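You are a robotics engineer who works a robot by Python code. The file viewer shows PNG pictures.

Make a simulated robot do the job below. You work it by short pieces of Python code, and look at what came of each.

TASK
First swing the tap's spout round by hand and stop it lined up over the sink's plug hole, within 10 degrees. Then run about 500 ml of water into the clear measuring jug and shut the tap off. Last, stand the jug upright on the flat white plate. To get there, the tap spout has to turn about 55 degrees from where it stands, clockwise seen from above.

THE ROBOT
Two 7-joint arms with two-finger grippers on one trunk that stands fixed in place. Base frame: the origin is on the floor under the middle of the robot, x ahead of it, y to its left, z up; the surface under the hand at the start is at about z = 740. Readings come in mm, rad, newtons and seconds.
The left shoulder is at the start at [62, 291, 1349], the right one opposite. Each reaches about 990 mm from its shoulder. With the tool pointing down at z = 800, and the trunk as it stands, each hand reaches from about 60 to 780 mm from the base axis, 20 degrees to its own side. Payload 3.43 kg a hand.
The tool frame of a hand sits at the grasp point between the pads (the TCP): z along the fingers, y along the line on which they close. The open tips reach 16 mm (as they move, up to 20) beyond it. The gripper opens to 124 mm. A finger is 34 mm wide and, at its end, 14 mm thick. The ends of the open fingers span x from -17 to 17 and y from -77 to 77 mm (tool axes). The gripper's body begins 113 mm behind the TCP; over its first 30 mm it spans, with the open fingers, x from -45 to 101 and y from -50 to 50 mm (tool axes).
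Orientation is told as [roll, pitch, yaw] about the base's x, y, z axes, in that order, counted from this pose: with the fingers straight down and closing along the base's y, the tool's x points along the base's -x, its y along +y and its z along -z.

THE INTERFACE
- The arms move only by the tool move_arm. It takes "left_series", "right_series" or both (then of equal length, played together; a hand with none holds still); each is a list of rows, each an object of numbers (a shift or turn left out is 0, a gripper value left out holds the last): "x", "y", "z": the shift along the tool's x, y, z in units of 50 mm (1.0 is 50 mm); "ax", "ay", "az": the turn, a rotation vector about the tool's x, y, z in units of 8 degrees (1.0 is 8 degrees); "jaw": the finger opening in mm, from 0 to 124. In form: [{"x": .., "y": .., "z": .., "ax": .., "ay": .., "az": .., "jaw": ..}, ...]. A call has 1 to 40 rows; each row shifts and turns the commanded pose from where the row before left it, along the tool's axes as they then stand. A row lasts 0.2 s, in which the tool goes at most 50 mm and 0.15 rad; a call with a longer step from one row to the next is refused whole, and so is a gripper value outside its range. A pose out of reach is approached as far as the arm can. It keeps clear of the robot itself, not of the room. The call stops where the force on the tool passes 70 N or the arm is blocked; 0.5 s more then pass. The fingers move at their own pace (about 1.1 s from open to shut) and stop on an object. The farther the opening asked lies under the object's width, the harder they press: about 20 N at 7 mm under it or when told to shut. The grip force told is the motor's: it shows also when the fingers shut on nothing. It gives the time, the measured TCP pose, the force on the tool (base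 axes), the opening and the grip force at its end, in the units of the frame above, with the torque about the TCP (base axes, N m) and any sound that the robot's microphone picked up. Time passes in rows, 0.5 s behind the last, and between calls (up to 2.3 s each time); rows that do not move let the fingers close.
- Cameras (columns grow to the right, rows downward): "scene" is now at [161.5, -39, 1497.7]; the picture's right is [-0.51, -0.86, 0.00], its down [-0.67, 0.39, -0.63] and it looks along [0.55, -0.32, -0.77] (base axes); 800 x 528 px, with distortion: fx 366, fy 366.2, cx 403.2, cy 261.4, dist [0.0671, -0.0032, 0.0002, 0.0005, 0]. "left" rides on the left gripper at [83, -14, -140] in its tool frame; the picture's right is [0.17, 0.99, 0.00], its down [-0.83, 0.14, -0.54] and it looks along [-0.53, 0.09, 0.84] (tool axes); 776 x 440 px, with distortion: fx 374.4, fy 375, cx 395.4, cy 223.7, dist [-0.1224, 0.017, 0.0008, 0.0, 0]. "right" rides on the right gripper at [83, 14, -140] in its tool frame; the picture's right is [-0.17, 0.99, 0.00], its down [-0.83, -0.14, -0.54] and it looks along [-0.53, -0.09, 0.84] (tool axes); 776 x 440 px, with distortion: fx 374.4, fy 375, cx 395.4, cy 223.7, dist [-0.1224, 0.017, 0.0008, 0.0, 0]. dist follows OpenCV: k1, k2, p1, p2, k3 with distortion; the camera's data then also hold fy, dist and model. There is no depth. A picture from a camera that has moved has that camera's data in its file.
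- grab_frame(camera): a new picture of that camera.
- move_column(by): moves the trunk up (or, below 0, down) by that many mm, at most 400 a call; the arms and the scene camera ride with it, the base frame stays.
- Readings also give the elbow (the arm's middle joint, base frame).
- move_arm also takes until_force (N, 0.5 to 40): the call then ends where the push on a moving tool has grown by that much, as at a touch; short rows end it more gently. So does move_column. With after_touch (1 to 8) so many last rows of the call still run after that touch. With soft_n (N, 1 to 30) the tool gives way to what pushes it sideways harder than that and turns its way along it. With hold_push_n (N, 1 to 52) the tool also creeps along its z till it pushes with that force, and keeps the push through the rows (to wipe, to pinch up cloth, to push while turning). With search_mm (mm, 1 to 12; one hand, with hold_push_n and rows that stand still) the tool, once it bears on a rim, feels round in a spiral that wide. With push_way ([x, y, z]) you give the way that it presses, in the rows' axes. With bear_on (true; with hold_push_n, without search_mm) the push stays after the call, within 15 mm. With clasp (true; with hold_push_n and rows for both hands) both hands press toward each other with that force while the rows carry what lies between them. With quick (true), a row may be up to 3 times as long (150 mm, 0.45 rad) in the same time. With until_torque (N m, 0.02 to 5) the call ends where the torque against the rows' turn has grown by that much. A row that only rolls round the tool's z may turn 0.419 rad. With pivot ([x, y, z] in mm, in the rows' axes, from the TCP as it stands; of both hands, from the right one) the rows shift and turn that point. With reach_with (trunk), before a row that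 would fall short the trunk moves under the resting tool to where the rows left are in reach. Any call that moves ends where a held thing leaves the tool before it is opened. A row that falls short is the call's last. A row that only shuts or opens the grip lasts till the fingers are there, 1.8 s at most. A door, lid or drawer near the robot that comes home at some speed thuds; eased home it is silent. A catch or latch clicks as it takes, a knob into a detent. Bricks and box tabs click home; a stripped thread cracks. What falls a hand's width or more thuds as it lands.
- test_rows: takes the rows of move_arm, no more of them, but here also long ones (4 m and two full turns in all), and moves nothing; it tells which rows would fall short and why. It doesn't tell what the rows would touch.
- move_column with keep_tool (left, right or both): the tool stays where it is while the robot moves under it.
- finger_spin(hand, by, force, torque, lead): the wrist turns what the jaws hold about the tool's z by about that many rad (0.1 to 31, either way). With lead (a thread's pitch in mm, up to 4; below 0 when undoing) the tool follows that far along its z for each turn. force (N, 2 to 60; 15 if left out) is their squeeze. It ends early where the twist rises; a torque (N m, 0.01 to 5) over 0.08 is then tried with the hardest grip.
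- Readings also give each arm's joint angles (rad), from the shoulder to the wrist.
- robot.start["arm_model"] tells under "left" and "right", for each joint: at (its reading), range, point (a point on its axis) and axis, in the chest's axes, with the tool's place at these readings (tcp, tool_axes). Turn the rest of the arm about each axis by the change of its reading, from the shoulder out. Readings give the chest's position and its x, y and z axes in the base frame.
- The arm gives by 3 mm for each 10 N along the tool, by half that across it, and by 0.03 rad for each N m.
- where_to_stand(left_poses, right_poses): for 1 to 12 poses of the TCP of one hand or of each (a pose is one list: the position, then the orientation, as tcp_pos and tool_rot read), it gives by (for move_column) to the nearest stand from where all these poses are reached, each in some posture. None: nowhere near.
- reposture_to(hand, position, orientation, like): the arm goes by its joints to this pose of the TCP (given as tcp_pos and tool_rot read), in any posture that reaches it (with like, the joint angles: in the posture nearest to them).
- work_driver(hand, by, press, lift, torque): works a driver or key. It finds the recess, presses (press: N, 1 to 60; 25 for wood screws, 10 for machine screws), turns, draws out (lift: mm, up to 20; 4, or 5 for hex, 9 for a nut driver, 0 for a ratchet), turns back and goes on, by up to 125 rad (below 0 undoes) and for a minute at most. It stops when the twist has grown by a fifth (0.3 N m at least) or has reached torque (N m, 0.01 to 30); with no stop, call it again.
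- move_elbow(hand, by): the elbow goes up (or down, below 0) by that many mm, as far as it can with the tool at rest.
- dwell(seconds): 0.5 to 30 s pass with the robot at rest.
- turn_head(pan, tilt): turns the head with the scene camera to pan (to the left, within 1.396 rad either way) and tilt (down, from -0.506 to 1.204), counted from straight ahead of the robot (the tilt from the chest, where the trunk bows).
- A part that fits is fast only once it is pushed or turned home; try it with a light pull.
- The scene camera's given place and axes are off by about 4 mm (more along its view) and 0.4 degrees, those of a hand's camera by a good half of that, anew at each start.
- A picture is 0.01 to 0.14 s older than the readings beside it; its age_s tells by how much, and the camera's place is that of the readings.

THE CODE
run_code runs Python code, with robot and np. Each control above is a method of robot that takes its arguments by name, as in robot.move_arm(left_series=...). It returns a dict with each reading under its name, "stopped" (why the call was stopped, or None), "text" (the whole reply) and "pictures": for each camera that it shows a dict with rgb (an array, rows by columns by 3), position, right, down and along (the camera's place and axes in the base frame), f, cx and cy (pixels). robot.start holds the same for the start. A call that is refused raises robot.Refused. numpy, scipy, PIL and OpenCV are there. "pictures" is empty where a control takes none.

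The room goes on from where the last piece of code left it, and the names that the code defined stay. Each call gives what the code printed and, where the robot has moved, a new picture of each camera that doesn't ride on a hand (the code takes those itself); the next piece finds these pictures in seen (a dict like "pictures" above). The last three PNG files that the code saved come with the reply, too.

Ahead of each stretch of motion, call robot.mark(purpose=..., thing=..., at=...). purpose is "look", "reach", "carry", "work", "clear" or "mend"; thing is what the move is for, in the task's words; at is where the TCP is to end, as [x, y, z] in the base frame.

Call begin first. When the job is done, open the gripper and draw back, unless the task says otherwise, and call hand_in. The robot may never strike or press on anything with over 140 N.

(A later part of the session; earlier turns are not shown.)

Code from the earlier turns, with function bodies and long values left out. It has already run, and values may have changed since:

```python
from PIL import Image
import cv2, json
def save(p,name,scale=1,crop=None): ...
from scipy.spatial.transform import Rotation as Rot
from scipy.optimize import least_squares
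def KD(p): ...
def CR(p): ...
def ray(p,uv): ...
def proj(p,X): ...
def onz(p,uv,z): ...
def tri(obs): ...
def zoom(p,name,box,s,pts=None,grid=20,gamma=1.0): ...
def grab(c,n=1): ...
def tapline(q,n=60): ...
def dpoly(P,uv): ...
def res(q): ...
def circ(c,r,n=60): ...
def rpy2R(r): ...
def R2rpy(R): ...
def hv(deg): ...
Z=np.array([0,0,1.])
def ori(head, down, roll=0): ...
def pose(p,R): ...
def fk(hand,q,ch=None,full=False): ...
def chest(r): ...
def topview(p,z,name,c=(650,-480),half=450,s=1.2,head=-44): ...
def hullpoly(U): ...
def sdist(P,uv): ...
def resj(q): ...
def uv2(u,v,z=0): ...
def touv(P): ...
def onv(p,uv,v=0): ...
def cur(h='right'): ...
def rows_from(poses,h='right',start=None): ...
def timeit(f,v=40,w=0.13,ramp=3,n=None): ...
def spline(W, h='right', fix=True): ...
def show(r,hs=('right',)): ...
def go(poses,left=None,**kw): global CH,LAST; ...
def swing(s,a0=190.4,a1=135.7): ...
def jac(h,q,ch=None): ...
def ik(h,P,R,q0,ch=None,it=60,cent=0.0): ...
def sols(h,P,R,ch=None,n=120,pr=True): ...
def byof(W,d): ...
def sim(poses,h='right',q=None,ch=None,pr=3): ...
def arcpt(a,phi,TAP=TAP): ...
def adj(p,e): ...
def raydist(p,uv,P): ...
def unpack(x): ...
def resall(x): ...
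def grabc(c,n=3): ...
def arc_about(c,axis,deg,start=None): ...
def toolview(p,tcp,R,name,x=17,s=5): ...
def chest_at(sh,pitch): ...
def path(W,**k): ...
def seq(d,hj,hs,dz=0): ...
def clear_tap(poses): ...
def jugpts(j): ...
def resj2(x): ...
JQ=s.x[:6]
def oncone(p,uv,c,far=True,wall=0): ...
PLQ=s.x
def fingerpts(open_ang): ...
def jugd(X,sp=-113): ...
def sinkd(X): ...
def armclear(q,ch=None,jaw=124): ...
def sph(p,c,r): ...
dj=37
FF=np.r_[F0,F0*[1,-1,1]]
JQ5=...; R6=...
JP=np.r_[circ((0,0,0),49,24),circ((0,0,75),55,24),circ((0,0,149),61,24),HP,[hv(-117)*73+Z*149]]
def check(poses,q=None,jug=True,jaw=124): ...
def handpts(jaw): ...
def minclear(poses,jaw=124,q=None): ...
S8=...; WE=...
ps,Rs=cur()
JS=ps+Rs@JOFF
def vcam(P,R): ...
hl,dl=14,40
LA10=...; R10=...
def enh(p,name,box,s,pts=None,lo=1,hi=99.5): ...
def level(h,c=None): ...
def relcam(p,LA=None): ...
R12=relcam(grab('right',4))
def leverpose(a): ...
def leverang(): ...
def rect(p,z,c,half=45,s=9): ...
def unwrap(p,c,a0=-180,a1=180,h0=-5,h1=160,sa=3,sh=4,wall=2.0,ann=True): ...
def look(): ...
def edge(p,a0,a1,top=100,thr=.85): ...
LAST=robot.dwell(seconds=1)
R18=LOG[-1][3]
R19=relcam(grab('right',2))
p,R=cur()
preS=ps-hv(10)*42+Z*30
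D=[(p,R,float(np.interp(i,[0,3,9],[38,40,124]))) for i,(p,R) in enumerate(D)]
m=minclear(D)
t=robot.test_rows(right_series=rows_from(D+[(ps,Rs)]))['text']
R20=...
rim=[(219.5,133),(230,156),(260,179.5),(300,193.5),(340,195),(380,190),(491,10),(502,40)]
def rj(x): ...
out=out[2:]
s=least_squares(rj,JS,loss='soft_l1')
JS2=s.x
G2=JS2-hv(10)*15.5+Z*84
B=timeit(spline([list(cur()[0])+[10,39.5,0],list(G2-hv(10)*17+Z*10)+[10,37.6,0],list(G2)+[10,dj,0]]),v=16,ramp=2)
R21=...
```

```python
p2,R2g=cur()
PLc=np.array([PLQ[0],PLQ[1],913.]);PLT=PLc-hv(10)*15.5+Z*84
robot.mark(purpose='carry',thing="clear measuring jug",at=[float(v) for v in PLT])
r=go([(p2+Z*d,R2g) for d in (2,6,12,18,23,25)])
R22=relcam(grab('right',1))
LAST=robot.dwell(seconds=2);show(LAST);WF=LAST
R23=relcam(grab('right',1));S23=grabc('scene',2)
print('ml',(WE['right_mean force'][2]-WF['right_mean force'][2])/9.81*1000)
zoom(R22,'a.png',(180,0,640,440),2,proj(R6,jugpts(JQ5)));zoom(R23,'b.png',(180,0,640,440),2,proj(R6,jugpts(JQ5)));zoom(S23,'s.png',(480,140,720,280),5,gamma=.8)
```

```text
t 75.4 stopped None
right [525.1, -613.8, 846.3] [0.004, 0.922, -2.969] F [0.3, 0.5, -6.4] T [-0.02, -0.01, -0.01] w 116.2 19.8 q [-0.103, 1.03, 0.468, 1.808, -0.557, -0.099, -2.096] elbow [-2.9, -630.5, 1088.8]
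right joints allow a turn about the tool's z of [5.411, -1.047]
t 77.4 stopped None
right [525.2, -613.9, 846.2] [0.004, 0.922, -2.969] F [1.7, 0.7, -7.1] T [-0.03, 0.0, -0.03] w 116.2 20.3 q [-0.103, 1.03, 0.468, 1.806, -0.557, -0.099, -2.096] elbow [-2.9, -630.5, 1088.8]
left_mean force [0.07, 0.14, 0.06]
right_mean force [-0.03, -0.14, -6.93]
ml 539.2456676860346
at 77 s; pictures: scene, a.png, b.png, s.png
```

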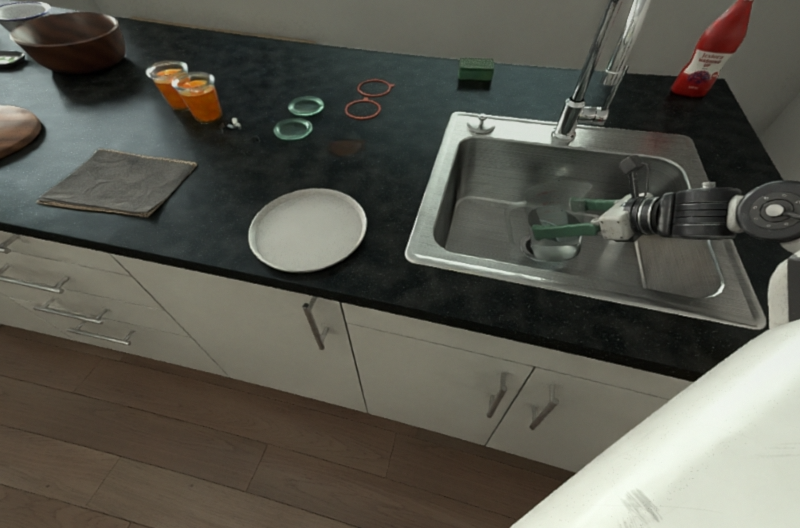

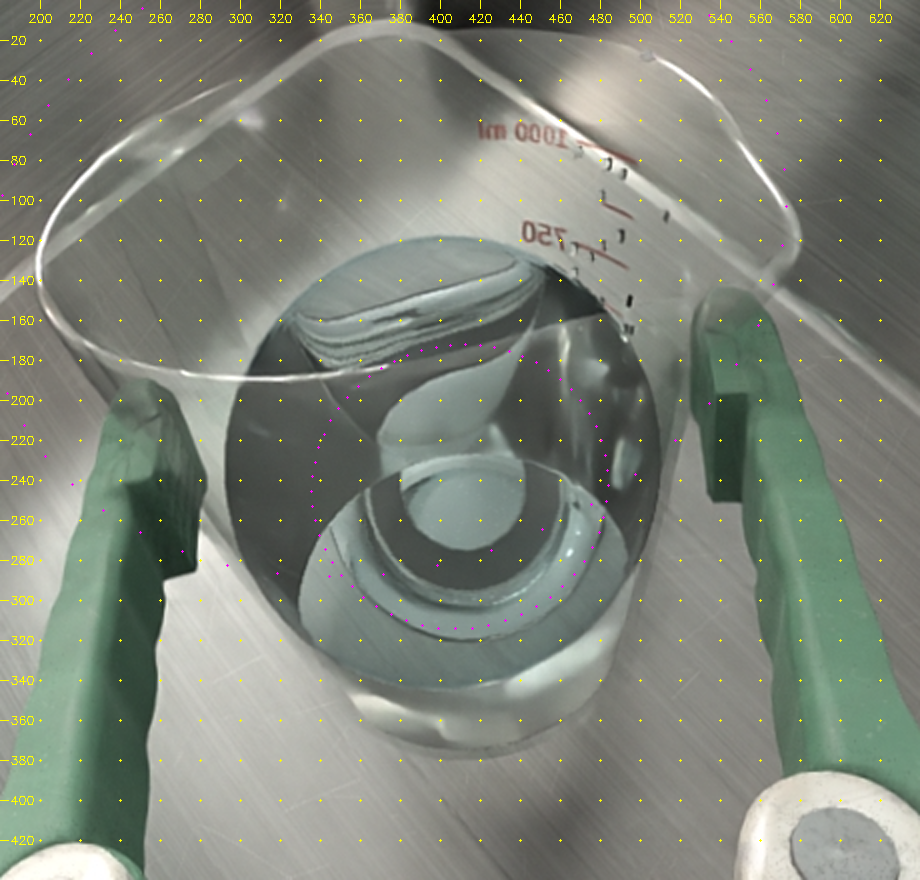

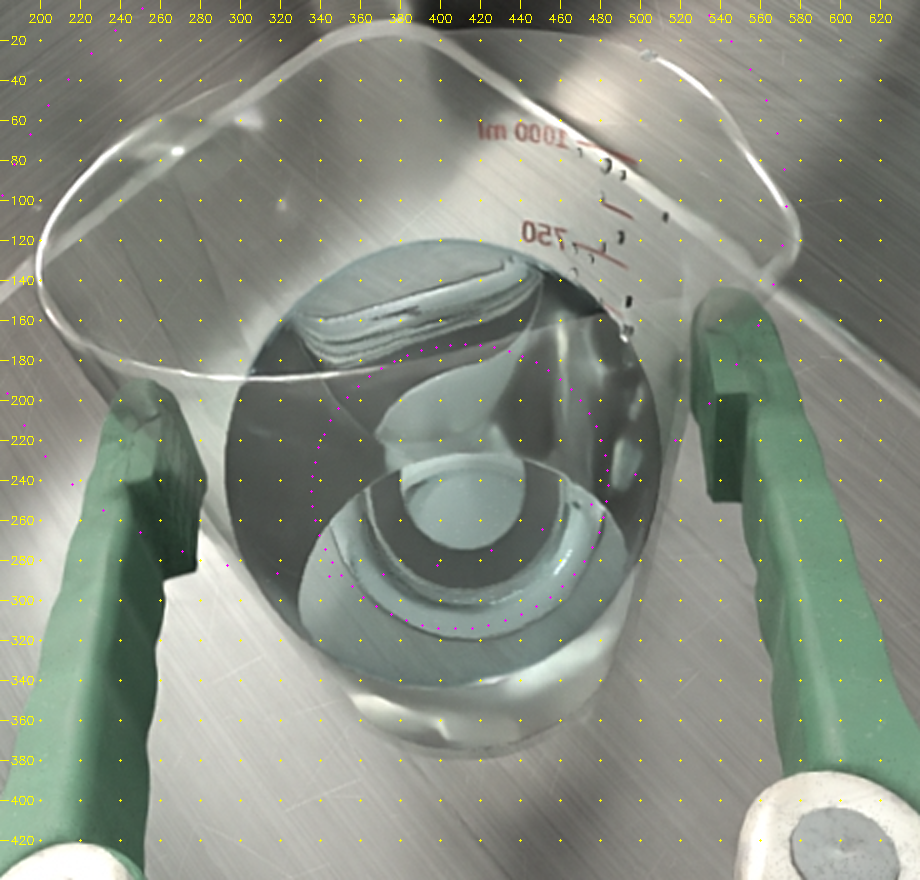

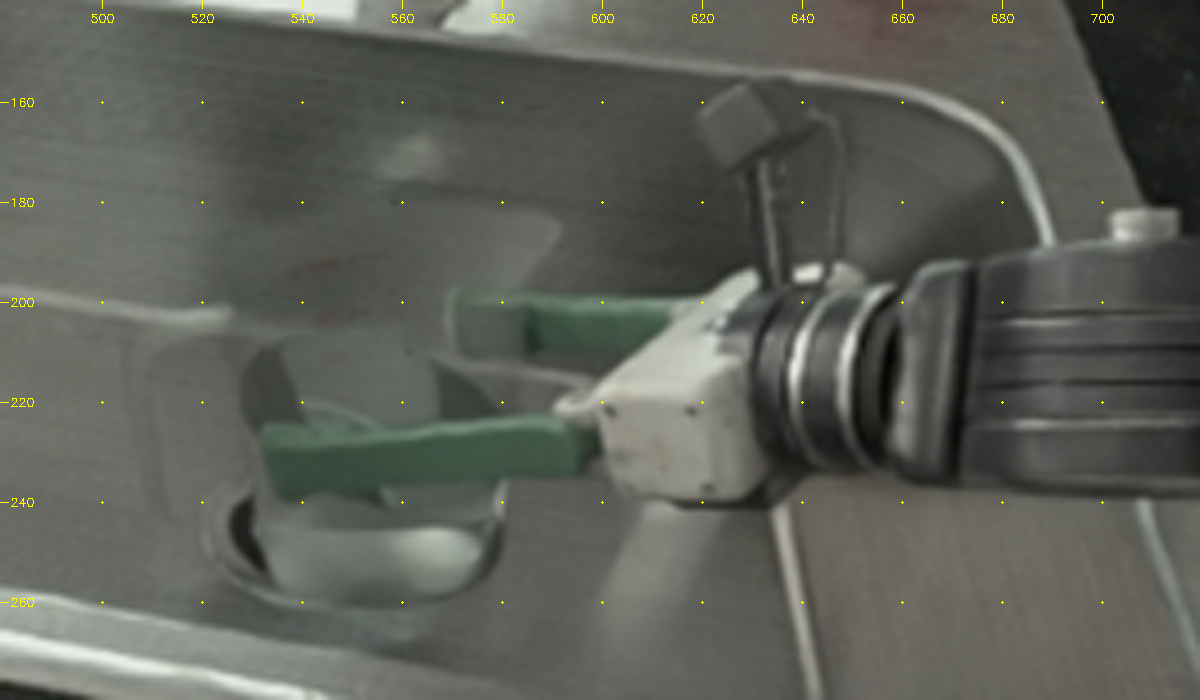

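```python
def wallpt(h,a): return hv(a)*(JQ[3]+(JQ[4]-JQ[3])*(h-2)/(JQ[5]-2))+Z*h
J21=p2+hv(10)*15.5-Z*84
m21=[(468.5,23),(503.5,45),(464.5,72.5),(493,93),(498,70.5),(437,62),(410,8)]
m23=[(468,71),(497.5,81),(467,121),(493.5,133.5),(496,109),(444,116),(420,65)]
MP=np.array([wallpt(*oncone(R21,uv,J21)) for uv in m21])
rim=[(198.5,140),(205,160),(230,176),(280,188),(320,189.5),(360,186),(210,100),(240,68),(280,46),(440,14.5),(480,19),(520,37)]
out=[(370,369),(400,378),(430,378),(460,367),(480,350),(280,260),(320,322),(240,207)]
def jpose(x): return x[:3],Rot.from_rotvec(x[3:]).as_matrix()
def rj2(x,cam=R23):
    c,Q=jpose(x);B=c+circ(Z*2,JQ[3],90)@Q.T;T=c+circ(Z*JQ[5],JQ[4],90)@Q.T
    return [sdist(proj(cam,T),uv) for uv in rim]+[sdist(hullpoly(proj(cam,np.r_[B,T])),uv) for uv in out]+list((proj(cam,c+MP@Q.T)-m23).ravel())
s=least_squares(rj2,np.r_[J21+[-30,0,25],hv(100)*.3],loss='soft_l1');cj,Qj=jpose(s.x)
print(cj,np.degrees(s.x[3:]@np.array([hv(10),hv(100),Z]).T),np.round(s.fun,1))
p3,R3g=cur();Bc=cj+circ((0,0,0),47.5,90)@Qj.T;low=Bc[Bc[:,2].argmin()];print('low edge rel tcp',(low-p3)@np.array([hv(10),hv(100),Z]).T,low)
print('tcp in jug',Qj.T@(p3-cj)@np.array([hv(10),hv(100),Z]).T)
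for sg in(-1,1):
    F,Pp=fingerpts(-.035);d,a,h=jugd((p3+(F*[1,sg,1])@R3g.T-cj)@Qj);i=d.argmin();print(sg,d[i],Pp[i],a[i],h[i])
zoom(R23,'a.png',(180,0,640,440),3,proj(R23,np.r_[cj+circ(Z*2,JQ[3],90)@Qj.T,cj+circ(Z*JQ[5],JQ[4],90)@Qj.T,cj+MP@Qj.T]))
```

```text
[ 497.829 -615.575  761.184] [-0.122 23.609 -4.03 ] [-2.4  0.9 -0.3 -0.4  0.  -0.1 -1.   1.9  1.1  0.   0.1 -3.9 -0.5 -1.7 -0.7  0.3  0.8  0.7  5.9  0.9  0.1 -1.1 -0.5  0.9  0.5  0.2 -1.1  1.6 -1.3
  0.5 -0.2 -1.8  0.4 -3. ]
low edge rel tcp [  16.254    1.605 -104.036] [ 540.928 -609.497  742.164]
tcp in jug [-8.901 -2.636 88.845]
-1 -2.158235041324332 [ 15.    57.77 -10.  ] 119.15699594825759 104.93576443603267
1 1.3374975922034693 [ 15.    57.77 -10.  ] -90.93665560618469 106.27934304650125
at 77 s; pictures: a.png
```

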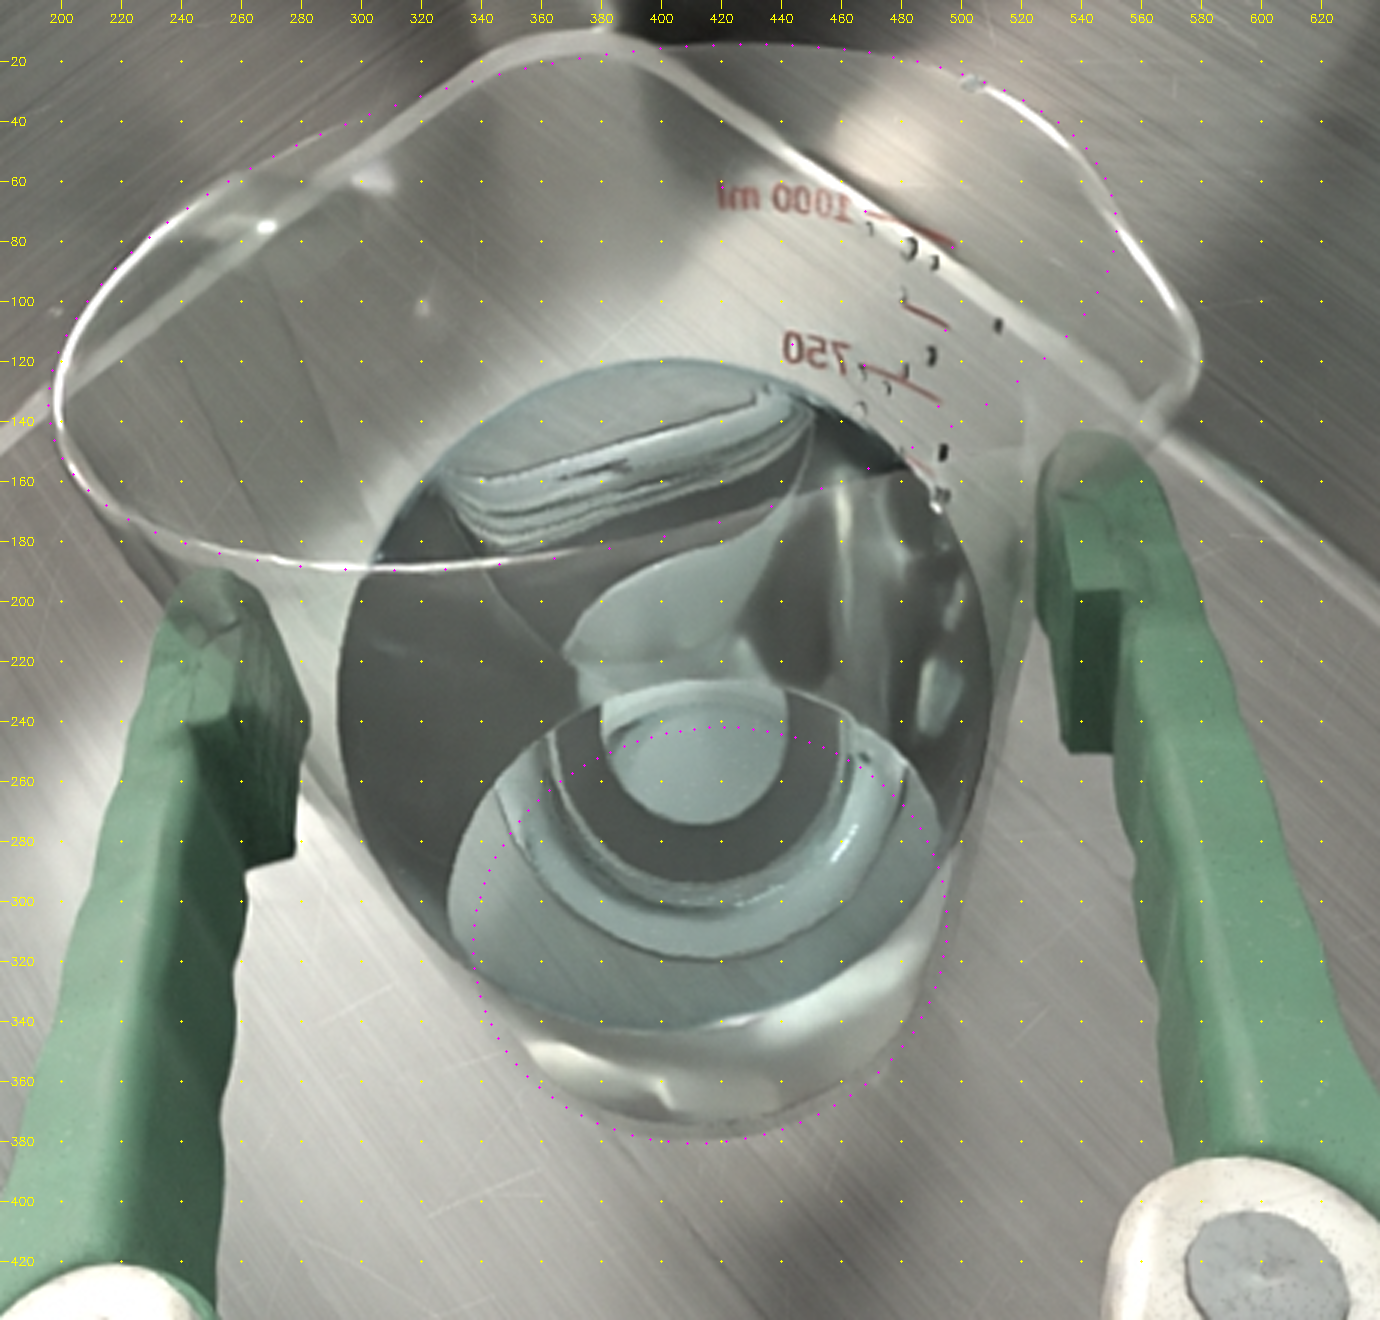

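```python
JT=(cj+JP@Qj.T-p3)@R3g
hp=12
TT=PLc+hv(hp)*(47.5-16.3)+Z*104
W=[list(p3)+[10,dj,0],[524,-555,905,10,dj,0],[560,-470,1030,10,dj,0],[640,-320,1058,11,dj,0],list(TT+[-22,-50,38])+[hp,dj,0],list(TT+Z*14)+[hp,dj,0]]
Cc=timeit(spline(W),v=26,ramp=4)
m=minclear(Cc);print(len(Cc),m.min(0));print(m[:,8]);print(m[:,4])
PR=circ(PLQ[:3],PLQ[3],200)
print([round(np.linalg.norm((p+JT@R.T)[:,None]-PR[None],axis=2).min()) for p,R in Cc])
print(robot.test_rows(right_series=rows_from(Cc+[(TT,Cc[-1][1]),(PLT,Cc[-1][1]),(PLT-hv(hp)*70+Z*60,Cc[-1][1])]))['text']);q=sim(Cc,pr=4)
```

```text
29 [ 55. 107. 131. 131.  58. 206. 233. 192.   8.  69.]
[ 8. 15. 25. 39. 58. 79. 80. 76. 72. 65. 58. 53. 56. 46. 37. 38. 40. 41. 41. 41. 41. 41. 40. 39. 37. 30. 23. 17. 14.]
[ 98.  93.  83.  71.  62.  58.  59.  60.  67.  76.  79.  92. 110. 131. 151. 173. 191. 208. 228. 248. 269. 290. 311. 332. 354. 369. 378. 374. 372.]
[298, 290, 278, 264, 247, 234, 224, 217, 209, 199, 185, 164, 143, 122, 102, 85, 71, 63, 55, 39, 32, 31, 33, 38, 47, 53, 45, 38, 35]
every row is in reach
   0 [-0.11  1.03  0.47  1.82 -0.55 -0.11 -2.09] [  -3. -629. 1088.] 0.0
   4 [-0.17  1.06  0.57  2.03 -0.61 -0.25 -1.93] [  -7. -635. 1102.] 0.0
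   8 [-0.15  1.2   0.69  2.23 -0.77 -0.36 -1.61] [  28. -657. 1143.] 0.0
   12 [-0.08  1.58  0.56  2.32 -0.69 -0.47 -1.22] [ 118. -676. 1253.] 0.0
   16 [-0.25  2.06  0.58  2.29 -0.49 -0.58 -0.88] [ 242. -622. 1374.] 0.0
   20 [-0.41  2.39  0.75  2.19 -0.56 -0.64 -0.6 ] [ 337. -538. 1409.] 0.0
   24 [-0.67  2.57  1.12  2.   -0.82 -0.67 -0.5 ] [ 406. -477. 1361.] 0.0
   27 [-0.99  2.57  1.49  1.9  -0.98 -0.78 -0.67] [ 423. -474. 1220.] 0.022
   28 [-0.97  2.57  1.44  1.89 -0.94 -0.77 -0.67] [ 423. -474. 1219.] 0.03
at 77 s; pictures: scene
```

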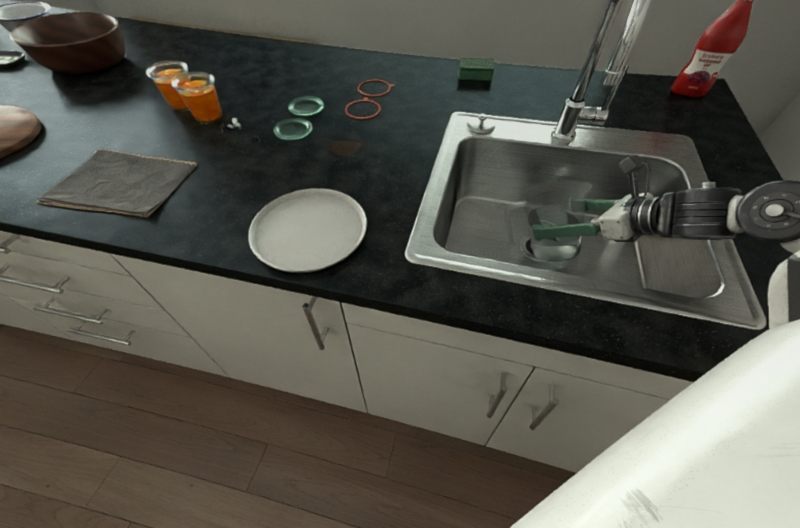

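```python
hp=42
TT=PLc+hv(hp)*(47.5-16.3)+Z*104;PLT=PLc-hv(hp)*15.5+Z*85
W=[list(p3)+[10,dj,0],[524,-555,905,10,dj,0],[560,-470,1030,13,dj,0],[640,-315,1058,28,dj,0],list(TT+[-20,-50,38])+[39,dj,0],list(TT+Z*14)+[hp,dj,0]]
Cc=timeit(spline(W),v=26,ramp=4)
m=minclear(Cc);print(len(Cc),m.min(0));print(m[:,8])
pc=min(np.linalg.norm((p+JT@R.T)[:,None]-PR[None],axis=2).min() for p,R in Cc);print(pc)
full=Cc+[(TT,Cc[-1][1]),(PLT,Cc[-1][1]),(PLT-hv(hp)*70+Z*60,Cc[-1][1])]
t=robot.test_rows(right_series=rows_from(full))['text'];print(t);q=sim(full,pr=8)
if t=='every row is in reach' and q[1]<2.54 and m[:,4].min()>45 and m[3:-4,8].min()>28 and pc>25:
    robot.mark(purpose='carry',thing="clear measuring jug",at=[float(v) for v in PLT])
    r=go(Cc+[Cc[-1]]*4)
    R24=relcam(grab('right',2));S24=grabc('scene',2);LA24=LAST
    p4,R4g=cur();Mv=R4g@R3g.T;cj4=p4+Mv@(cj-p3);Qj4=Mv@Qj
    zoom(R24,'a.png',(130,0,690,440),2.5,proj(R24,np.r_[cj4+circ(Z*2,JQ[3],90)@Qj4.T,cj4+circ(Z*JQ[5],JQ[4],90)@Qj4.T,cj4+MP@Qj4.T,PR]));zoom(S24,'s.png',(180,60,480,300),4,gamma=.8)
```

```text
29 [ 55. 107. 131. 131.  58. 199. 210. 210.   8.  70.]
[ 8. 15. 25. 40. 59. 80. 80. 76. 72. 65. 59. 54. 57. 44. 36. 38. 40. 41. 41. 41. 41. 41. 40. 39. 38. 31. 23. 17. 14.]
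30.672363692510558
every row is in reach
   0 [-0.11  1.03  0.47  1.82 -0.55 -0.11 -2.09] [  -3. -629. 1088.] 0.0
   8 [-0.15  1.2   0.7   2.22 -0.78 -0.33 -1.62] [  30. -658. 1145.] 0.0
   16 [-0.23  1.95  0.56  2.2  -0.37 -0.29 -1.23] [ 213. -643. 1347.] 0.0
   24 [-0.55  2.45  0.83  1.94 -0.24 -0.23 -1.11] [ 369. -519. 1381.] 0.0
   31 [-0.53  2.22  0.87  2.15 -0.32 -0.26 -1.23] [ 315. -583. 1359.] 0.0
t 84.1 stopped None
right [720.0, -105.9, 1031.0] [-0.003, 0.929, -2.404] F [-0.1, -0.1, -6.4] T [0.0, -0.01, 0.0] w 116.2 20.0 q [-0.716, 2.501, 0.997, 1.841, -0.291, -0.232, -1.187] elbow [397.8, -499.4, 1339.3]
left_mean force [-0.08, -0.07, 0.21]
right_mean force [0.05, 0.42, -6.46]
right joints allow a turn about the tool's z of [4.363, -1.745]
at 84 s; pictures: scene, a.png, s.png
```

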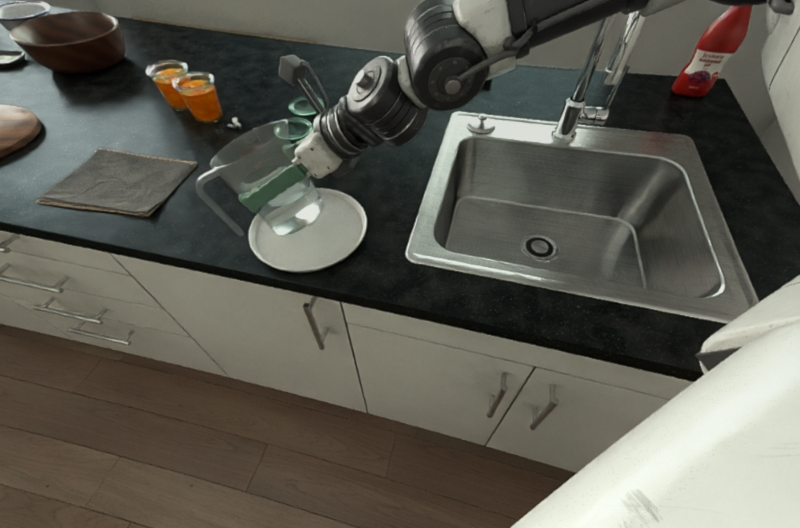

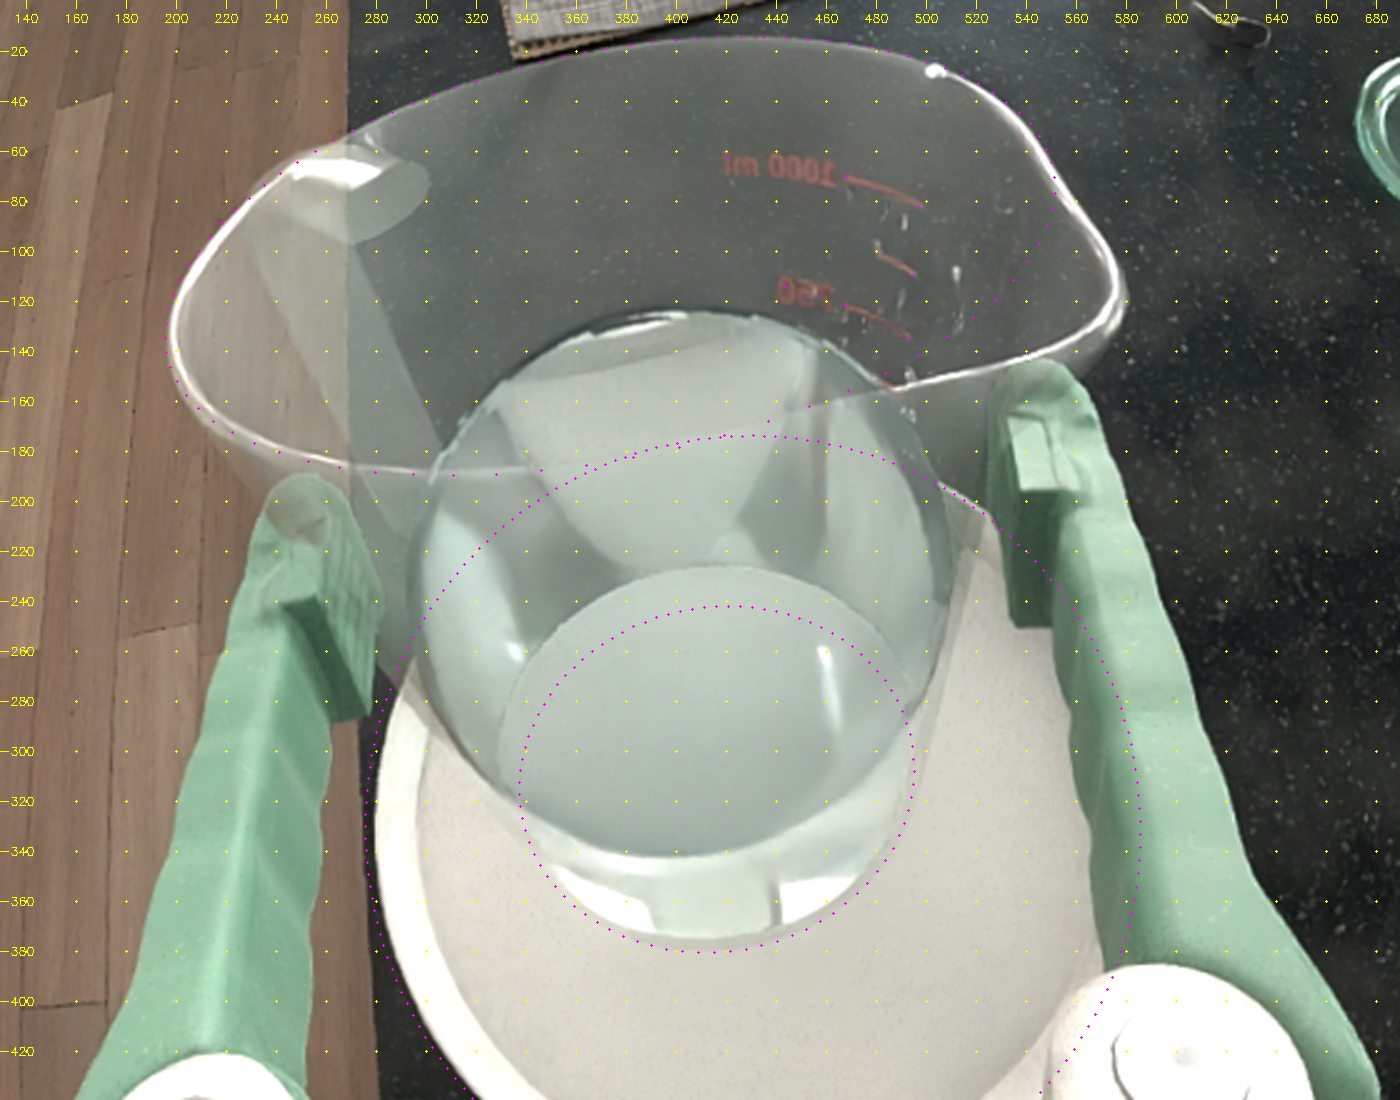

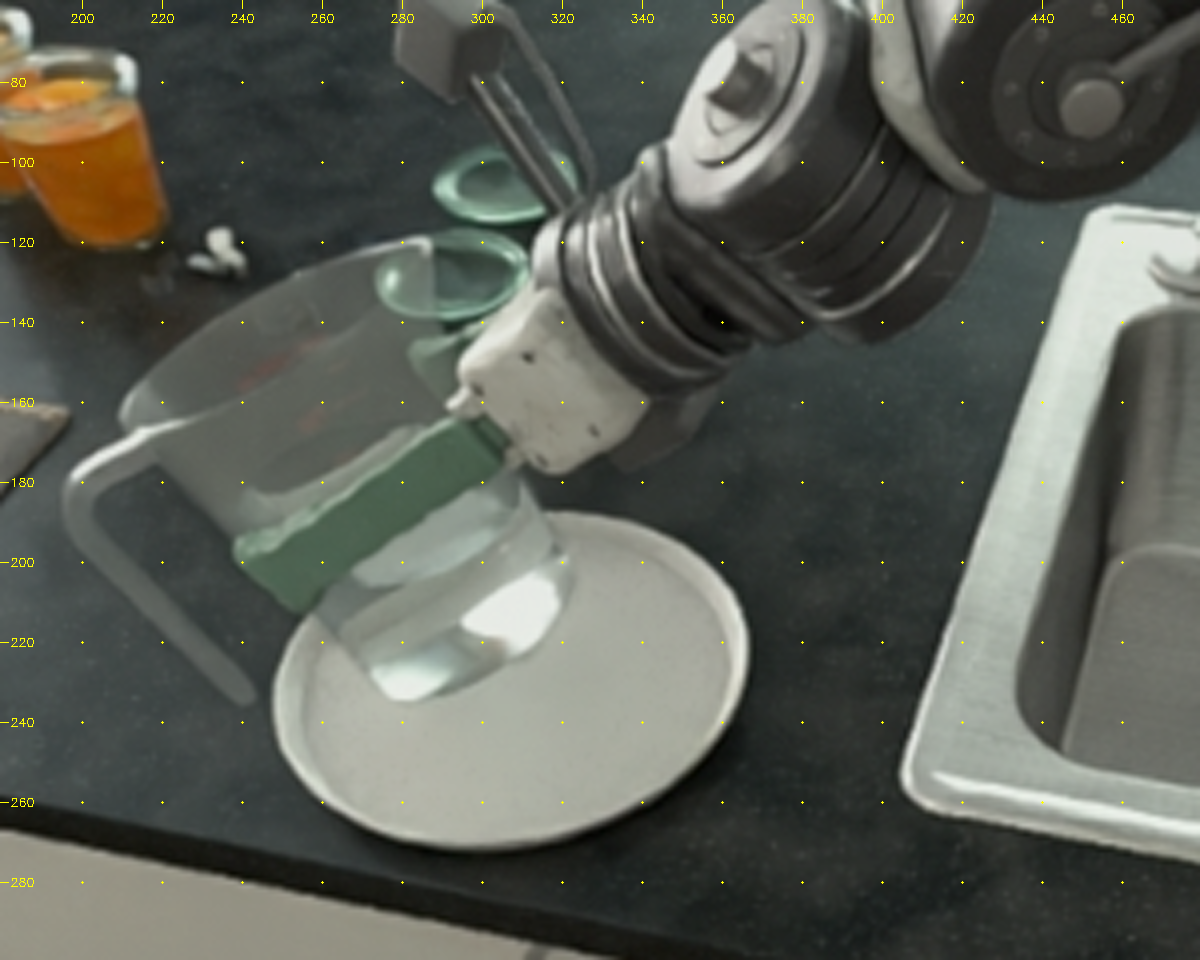

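```python
p,R=cur()
dzs=np.cumsum([2,3,3,2,1.5,1.5,1.5,1.5,1.5,1.5,1.5,1.5])
go([(p-Z*d,R) for d in dzs],until_force=2.5)
p5,R5g=cur();print('edge z',p5[2]-104)
R25=relcam(grab('right',1))
Mv=R5g@R3g.T;cj5=p5+Mv@(cj-p3);Qj5=Mv@Qj
zoom(R25,'a.png',(130,0,690,440),2,proj(R25,np.r_[cj5+circ(Z*2,JQ[3],90)@Qj5.T,cj5+circ(Z*JQ[5],JQ[4],90)@Qj5.T,cj5+MP@Qj5.T,PR]))
```

```text
t 86.5 stopped stopped in row 10 (right hand): the force on the tool changed by as much as was asked; the commanded pose now lies on the row's line, as far along as the tool got
right [719.5, -104.6, 1017.7] [-0.004, 0.927, -2.406] F [-0.2, -1.3, -6.2] T [0.0, -0.01, -0.03] w 116.2 19.9 q [-0.737, 2.506, 0.983, 1.834, -0.267, -0.243, -1.203] elbow [399.8, -498.2, 1332.0]
right joints allow a turn about the tool's z of [4.363, -1.745]
stopped in row 10 (right hand) the force on the tool changed by as much as was asked; the commanded pose now lies on the row's line, as far along as the tool got
edge z 913.7
at 87 s; pictures: scene, a.png
```

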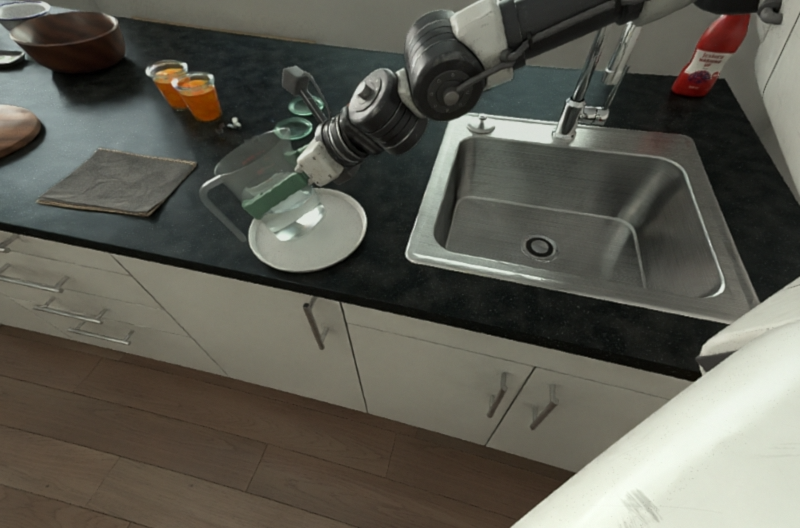

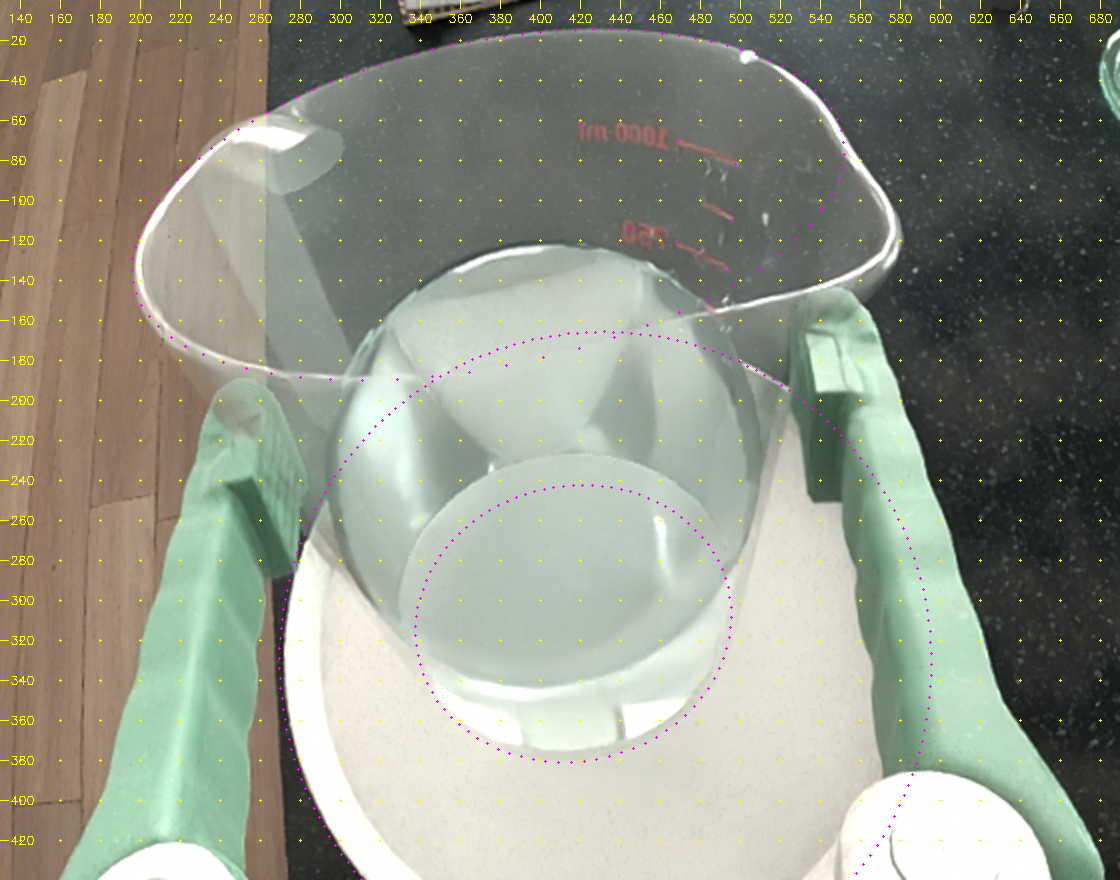

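```python
Bc=cj5+circ((0,0,0),47.5,180)@Qj5.T;low=Bc[Bc[:,2].argmin()]
ax=np.cross(Qj5[:,2],Z);th=np.degrees(np.arcsin(np.linalg.norm(ax)));ax/=np.linalg.norm(ax);print(low,ax,th)
f0=arc_about(low,ax,th)
def f(s):
    p,R=f0(s);return p-Z*1.3*min(1,s*3),R
P=timeit(f,v=8,w=.05,ramp=3)
pe,Re=P[-1]
t=robot.test_rows(right_series=rows_from(P+[(pe-hv(hp)*60+Z*20,Re),(pe-hv(hp)*120+Z*110,ori(hp,25))]))['text'];print(len(P),t,pe,R2rpy(Re))
m=minclear(P);print(m.min(0));sim(P,pr=5)
if t=='every row is in reach' and m[:,0].min()>40 and m[:,3].min()>100:
    robot.mark(purpose='carry',thing="clear measuring jug",at=[float(v) for v in pe])
    go(P+[P[-1]]*3)
    R26=relcam(grab('right',2));S26=grabc('scene',2);LA26=LAST
    p6,R6g=cur();Mv=R6g@R3g.T;cj6=p6+Mv@(cj-p3);Qj6=Mv@Qj;print(cj6,Qj6[:,2])
    zoom(R26,'a.png',(130,0,690,440),2.5,proj(R26,np.r_[cj6+circ(Z*2,JQ[3],90)@Qj6.T,cj6+circ(Z*JQ[5],JQ[4],90)@Qj6.T,cj6+MP@Qj6.T,PR]));zoom(S26,'s.png',(180,60,480,300),4,proj(S26,jugpts(np.r_[cj6,JQ[3:]])),gamma=.8)
```

```text
[730.457 -91.734 913.756] [ 0.646 -0.764  0.   ] 23.326976220817276
12 every row is in reach [ 689.112 -130.297 1001.301] [ 0.053  1.334 -2.354]
[ 68. 147. 161. 161. 256. 327. 263. 185.   0. 441.]
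   0 [-0.75  2.5   0.99  1.84 -0.26 -0.26 -1.21] [ 401. -501. 1328.] 0.0
   5 [-0.85  2.39  0.94  1.93  0.06 -0.37 -1.44] [ 382. -536. 1288.] 0.0
   10 [-0.95  2.36  0.81  1.94  0.48 -0.37 -1.68] [ 376. -546. 1254.] 0.0
   11 [-0.95  2.37  0.79  1.94  0.52 -0.37 -1.69] [ 377. -544. 1255.] 0.0
t 89.6 stopped None
right [688.6, -130.4, 1000.8] [0.056, 1.331, -2.356] F [1.0, -0.8, -2.2] T [0.12, 0.08, -0.04] w 116.1 20.1 q [-1.009, 2.332, 0.88, 1.946, 0.461, -0.368, -1.717] elbow [365.7, -553.0, 1244.0]
left_mean force [-0.33, -0.1, 0.0]
right_mean force [0.9, -0.45, -2.55]
right joints allow a turn about the tool's z of [4.712, -1.396]
[ 693.843 -123.027  911.93 ] [0.001 0.002 1.   ]
at 90 s; pictures: scene, a.png, s.png
```

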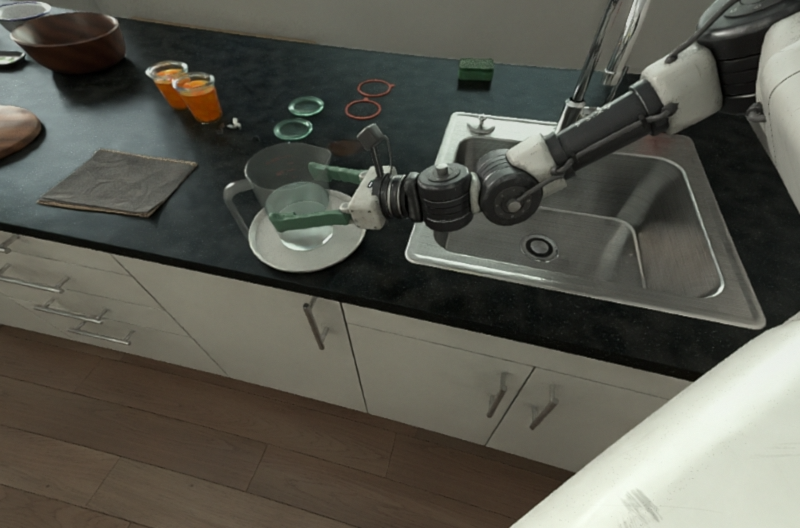

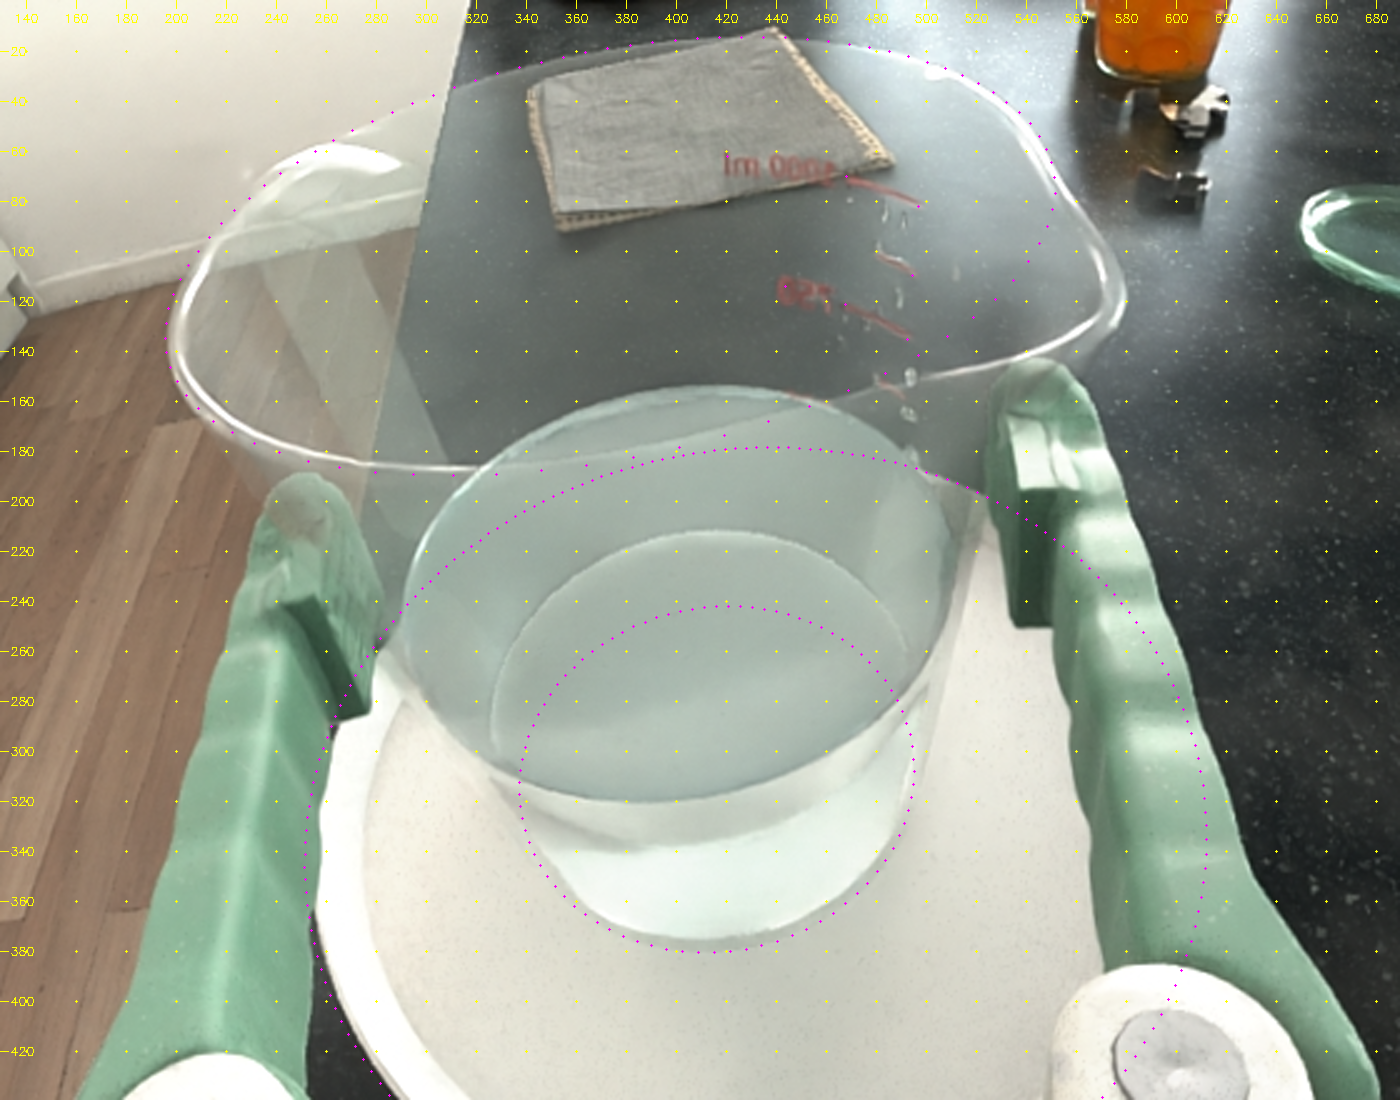

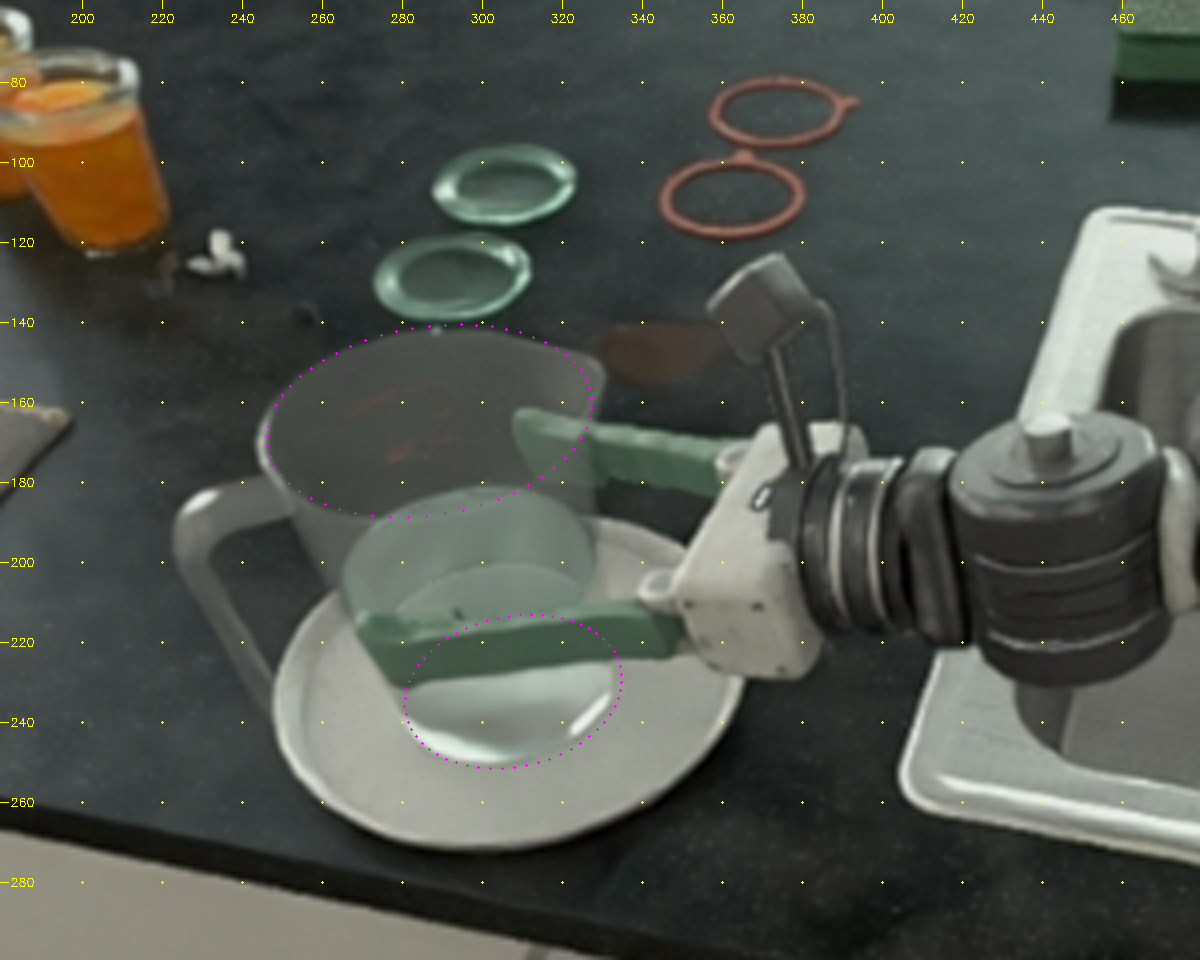

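```python
p,R=cur();z=R[:,2];hh=np.degrees(np.arctan2(z[1],z[0]));dd=np.degrees(np.arcsin(-z[2]))
end=p-hv(hh)*135+Z*95
D=timeit(spline([list(p)+[hh,dd,0],list(p-hv(hh)*62+Z*12)+[hh,dd+1,0],list(end)+[hh,28,0]]),v=28,ramp=3)
print([round(jugd((q_+FF@R_.T-cj6)@Qj6)[0].min()) for q_,R_ in D]);m=minclear(D);print(m.min(0))
P=[(p-Z*.8,R),(p-Z*.8,R,124)]+D
t=robot.test_rows(right_series=rows_from(P))['text'];print(t)
if t=='every row is in reach' and m[:,7].min()>110 and m[:,6].min()>110:
    robot.mark(purpose='clear',thing="clear measuring jug",at=[float(v) for v in end])
    go(P)
    R27=relcam(grab('right',3));S27=grabc('scene',6);L27=grabc('left',3)
    save(R27,'r.png',2);save(S27,'s.png',2)
    Image.fromarray(np.hstack([cv2.resize((255*(q_['rgb'][30:150,560:650]/255.)**.7).astype(np.uint8),None,fx=8,fy=8,interpolation=cv2.INTER_CUBIC) for q_ in (S8,S27)])).save('b.png')
```

```text
[3, 7, 15, 28, 42, 54, 65, 76, 84, 88]
[ 67. 147. 161. 161. 213. 275. 237. 186.  -0. 338.]
every row is in reach
t 92.7 stopped None
right [586.7, -222.5, 1095.6] [0.005, 1.084, -2.407] F [0.4, 0.4, 0.1] T [-0.03, 0.01, -0.04] w 124.3 0.0 q [-0.332, 1.995, 0.663, 2.334, -0.159, -0.283, -1.381] elbow [234.3, -634.1, 1349.1]
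right joints allow a turn about the tool's z of [4.363, -1.571]
at 93 s; pictures: scene, r.png, s.png, b.png
```

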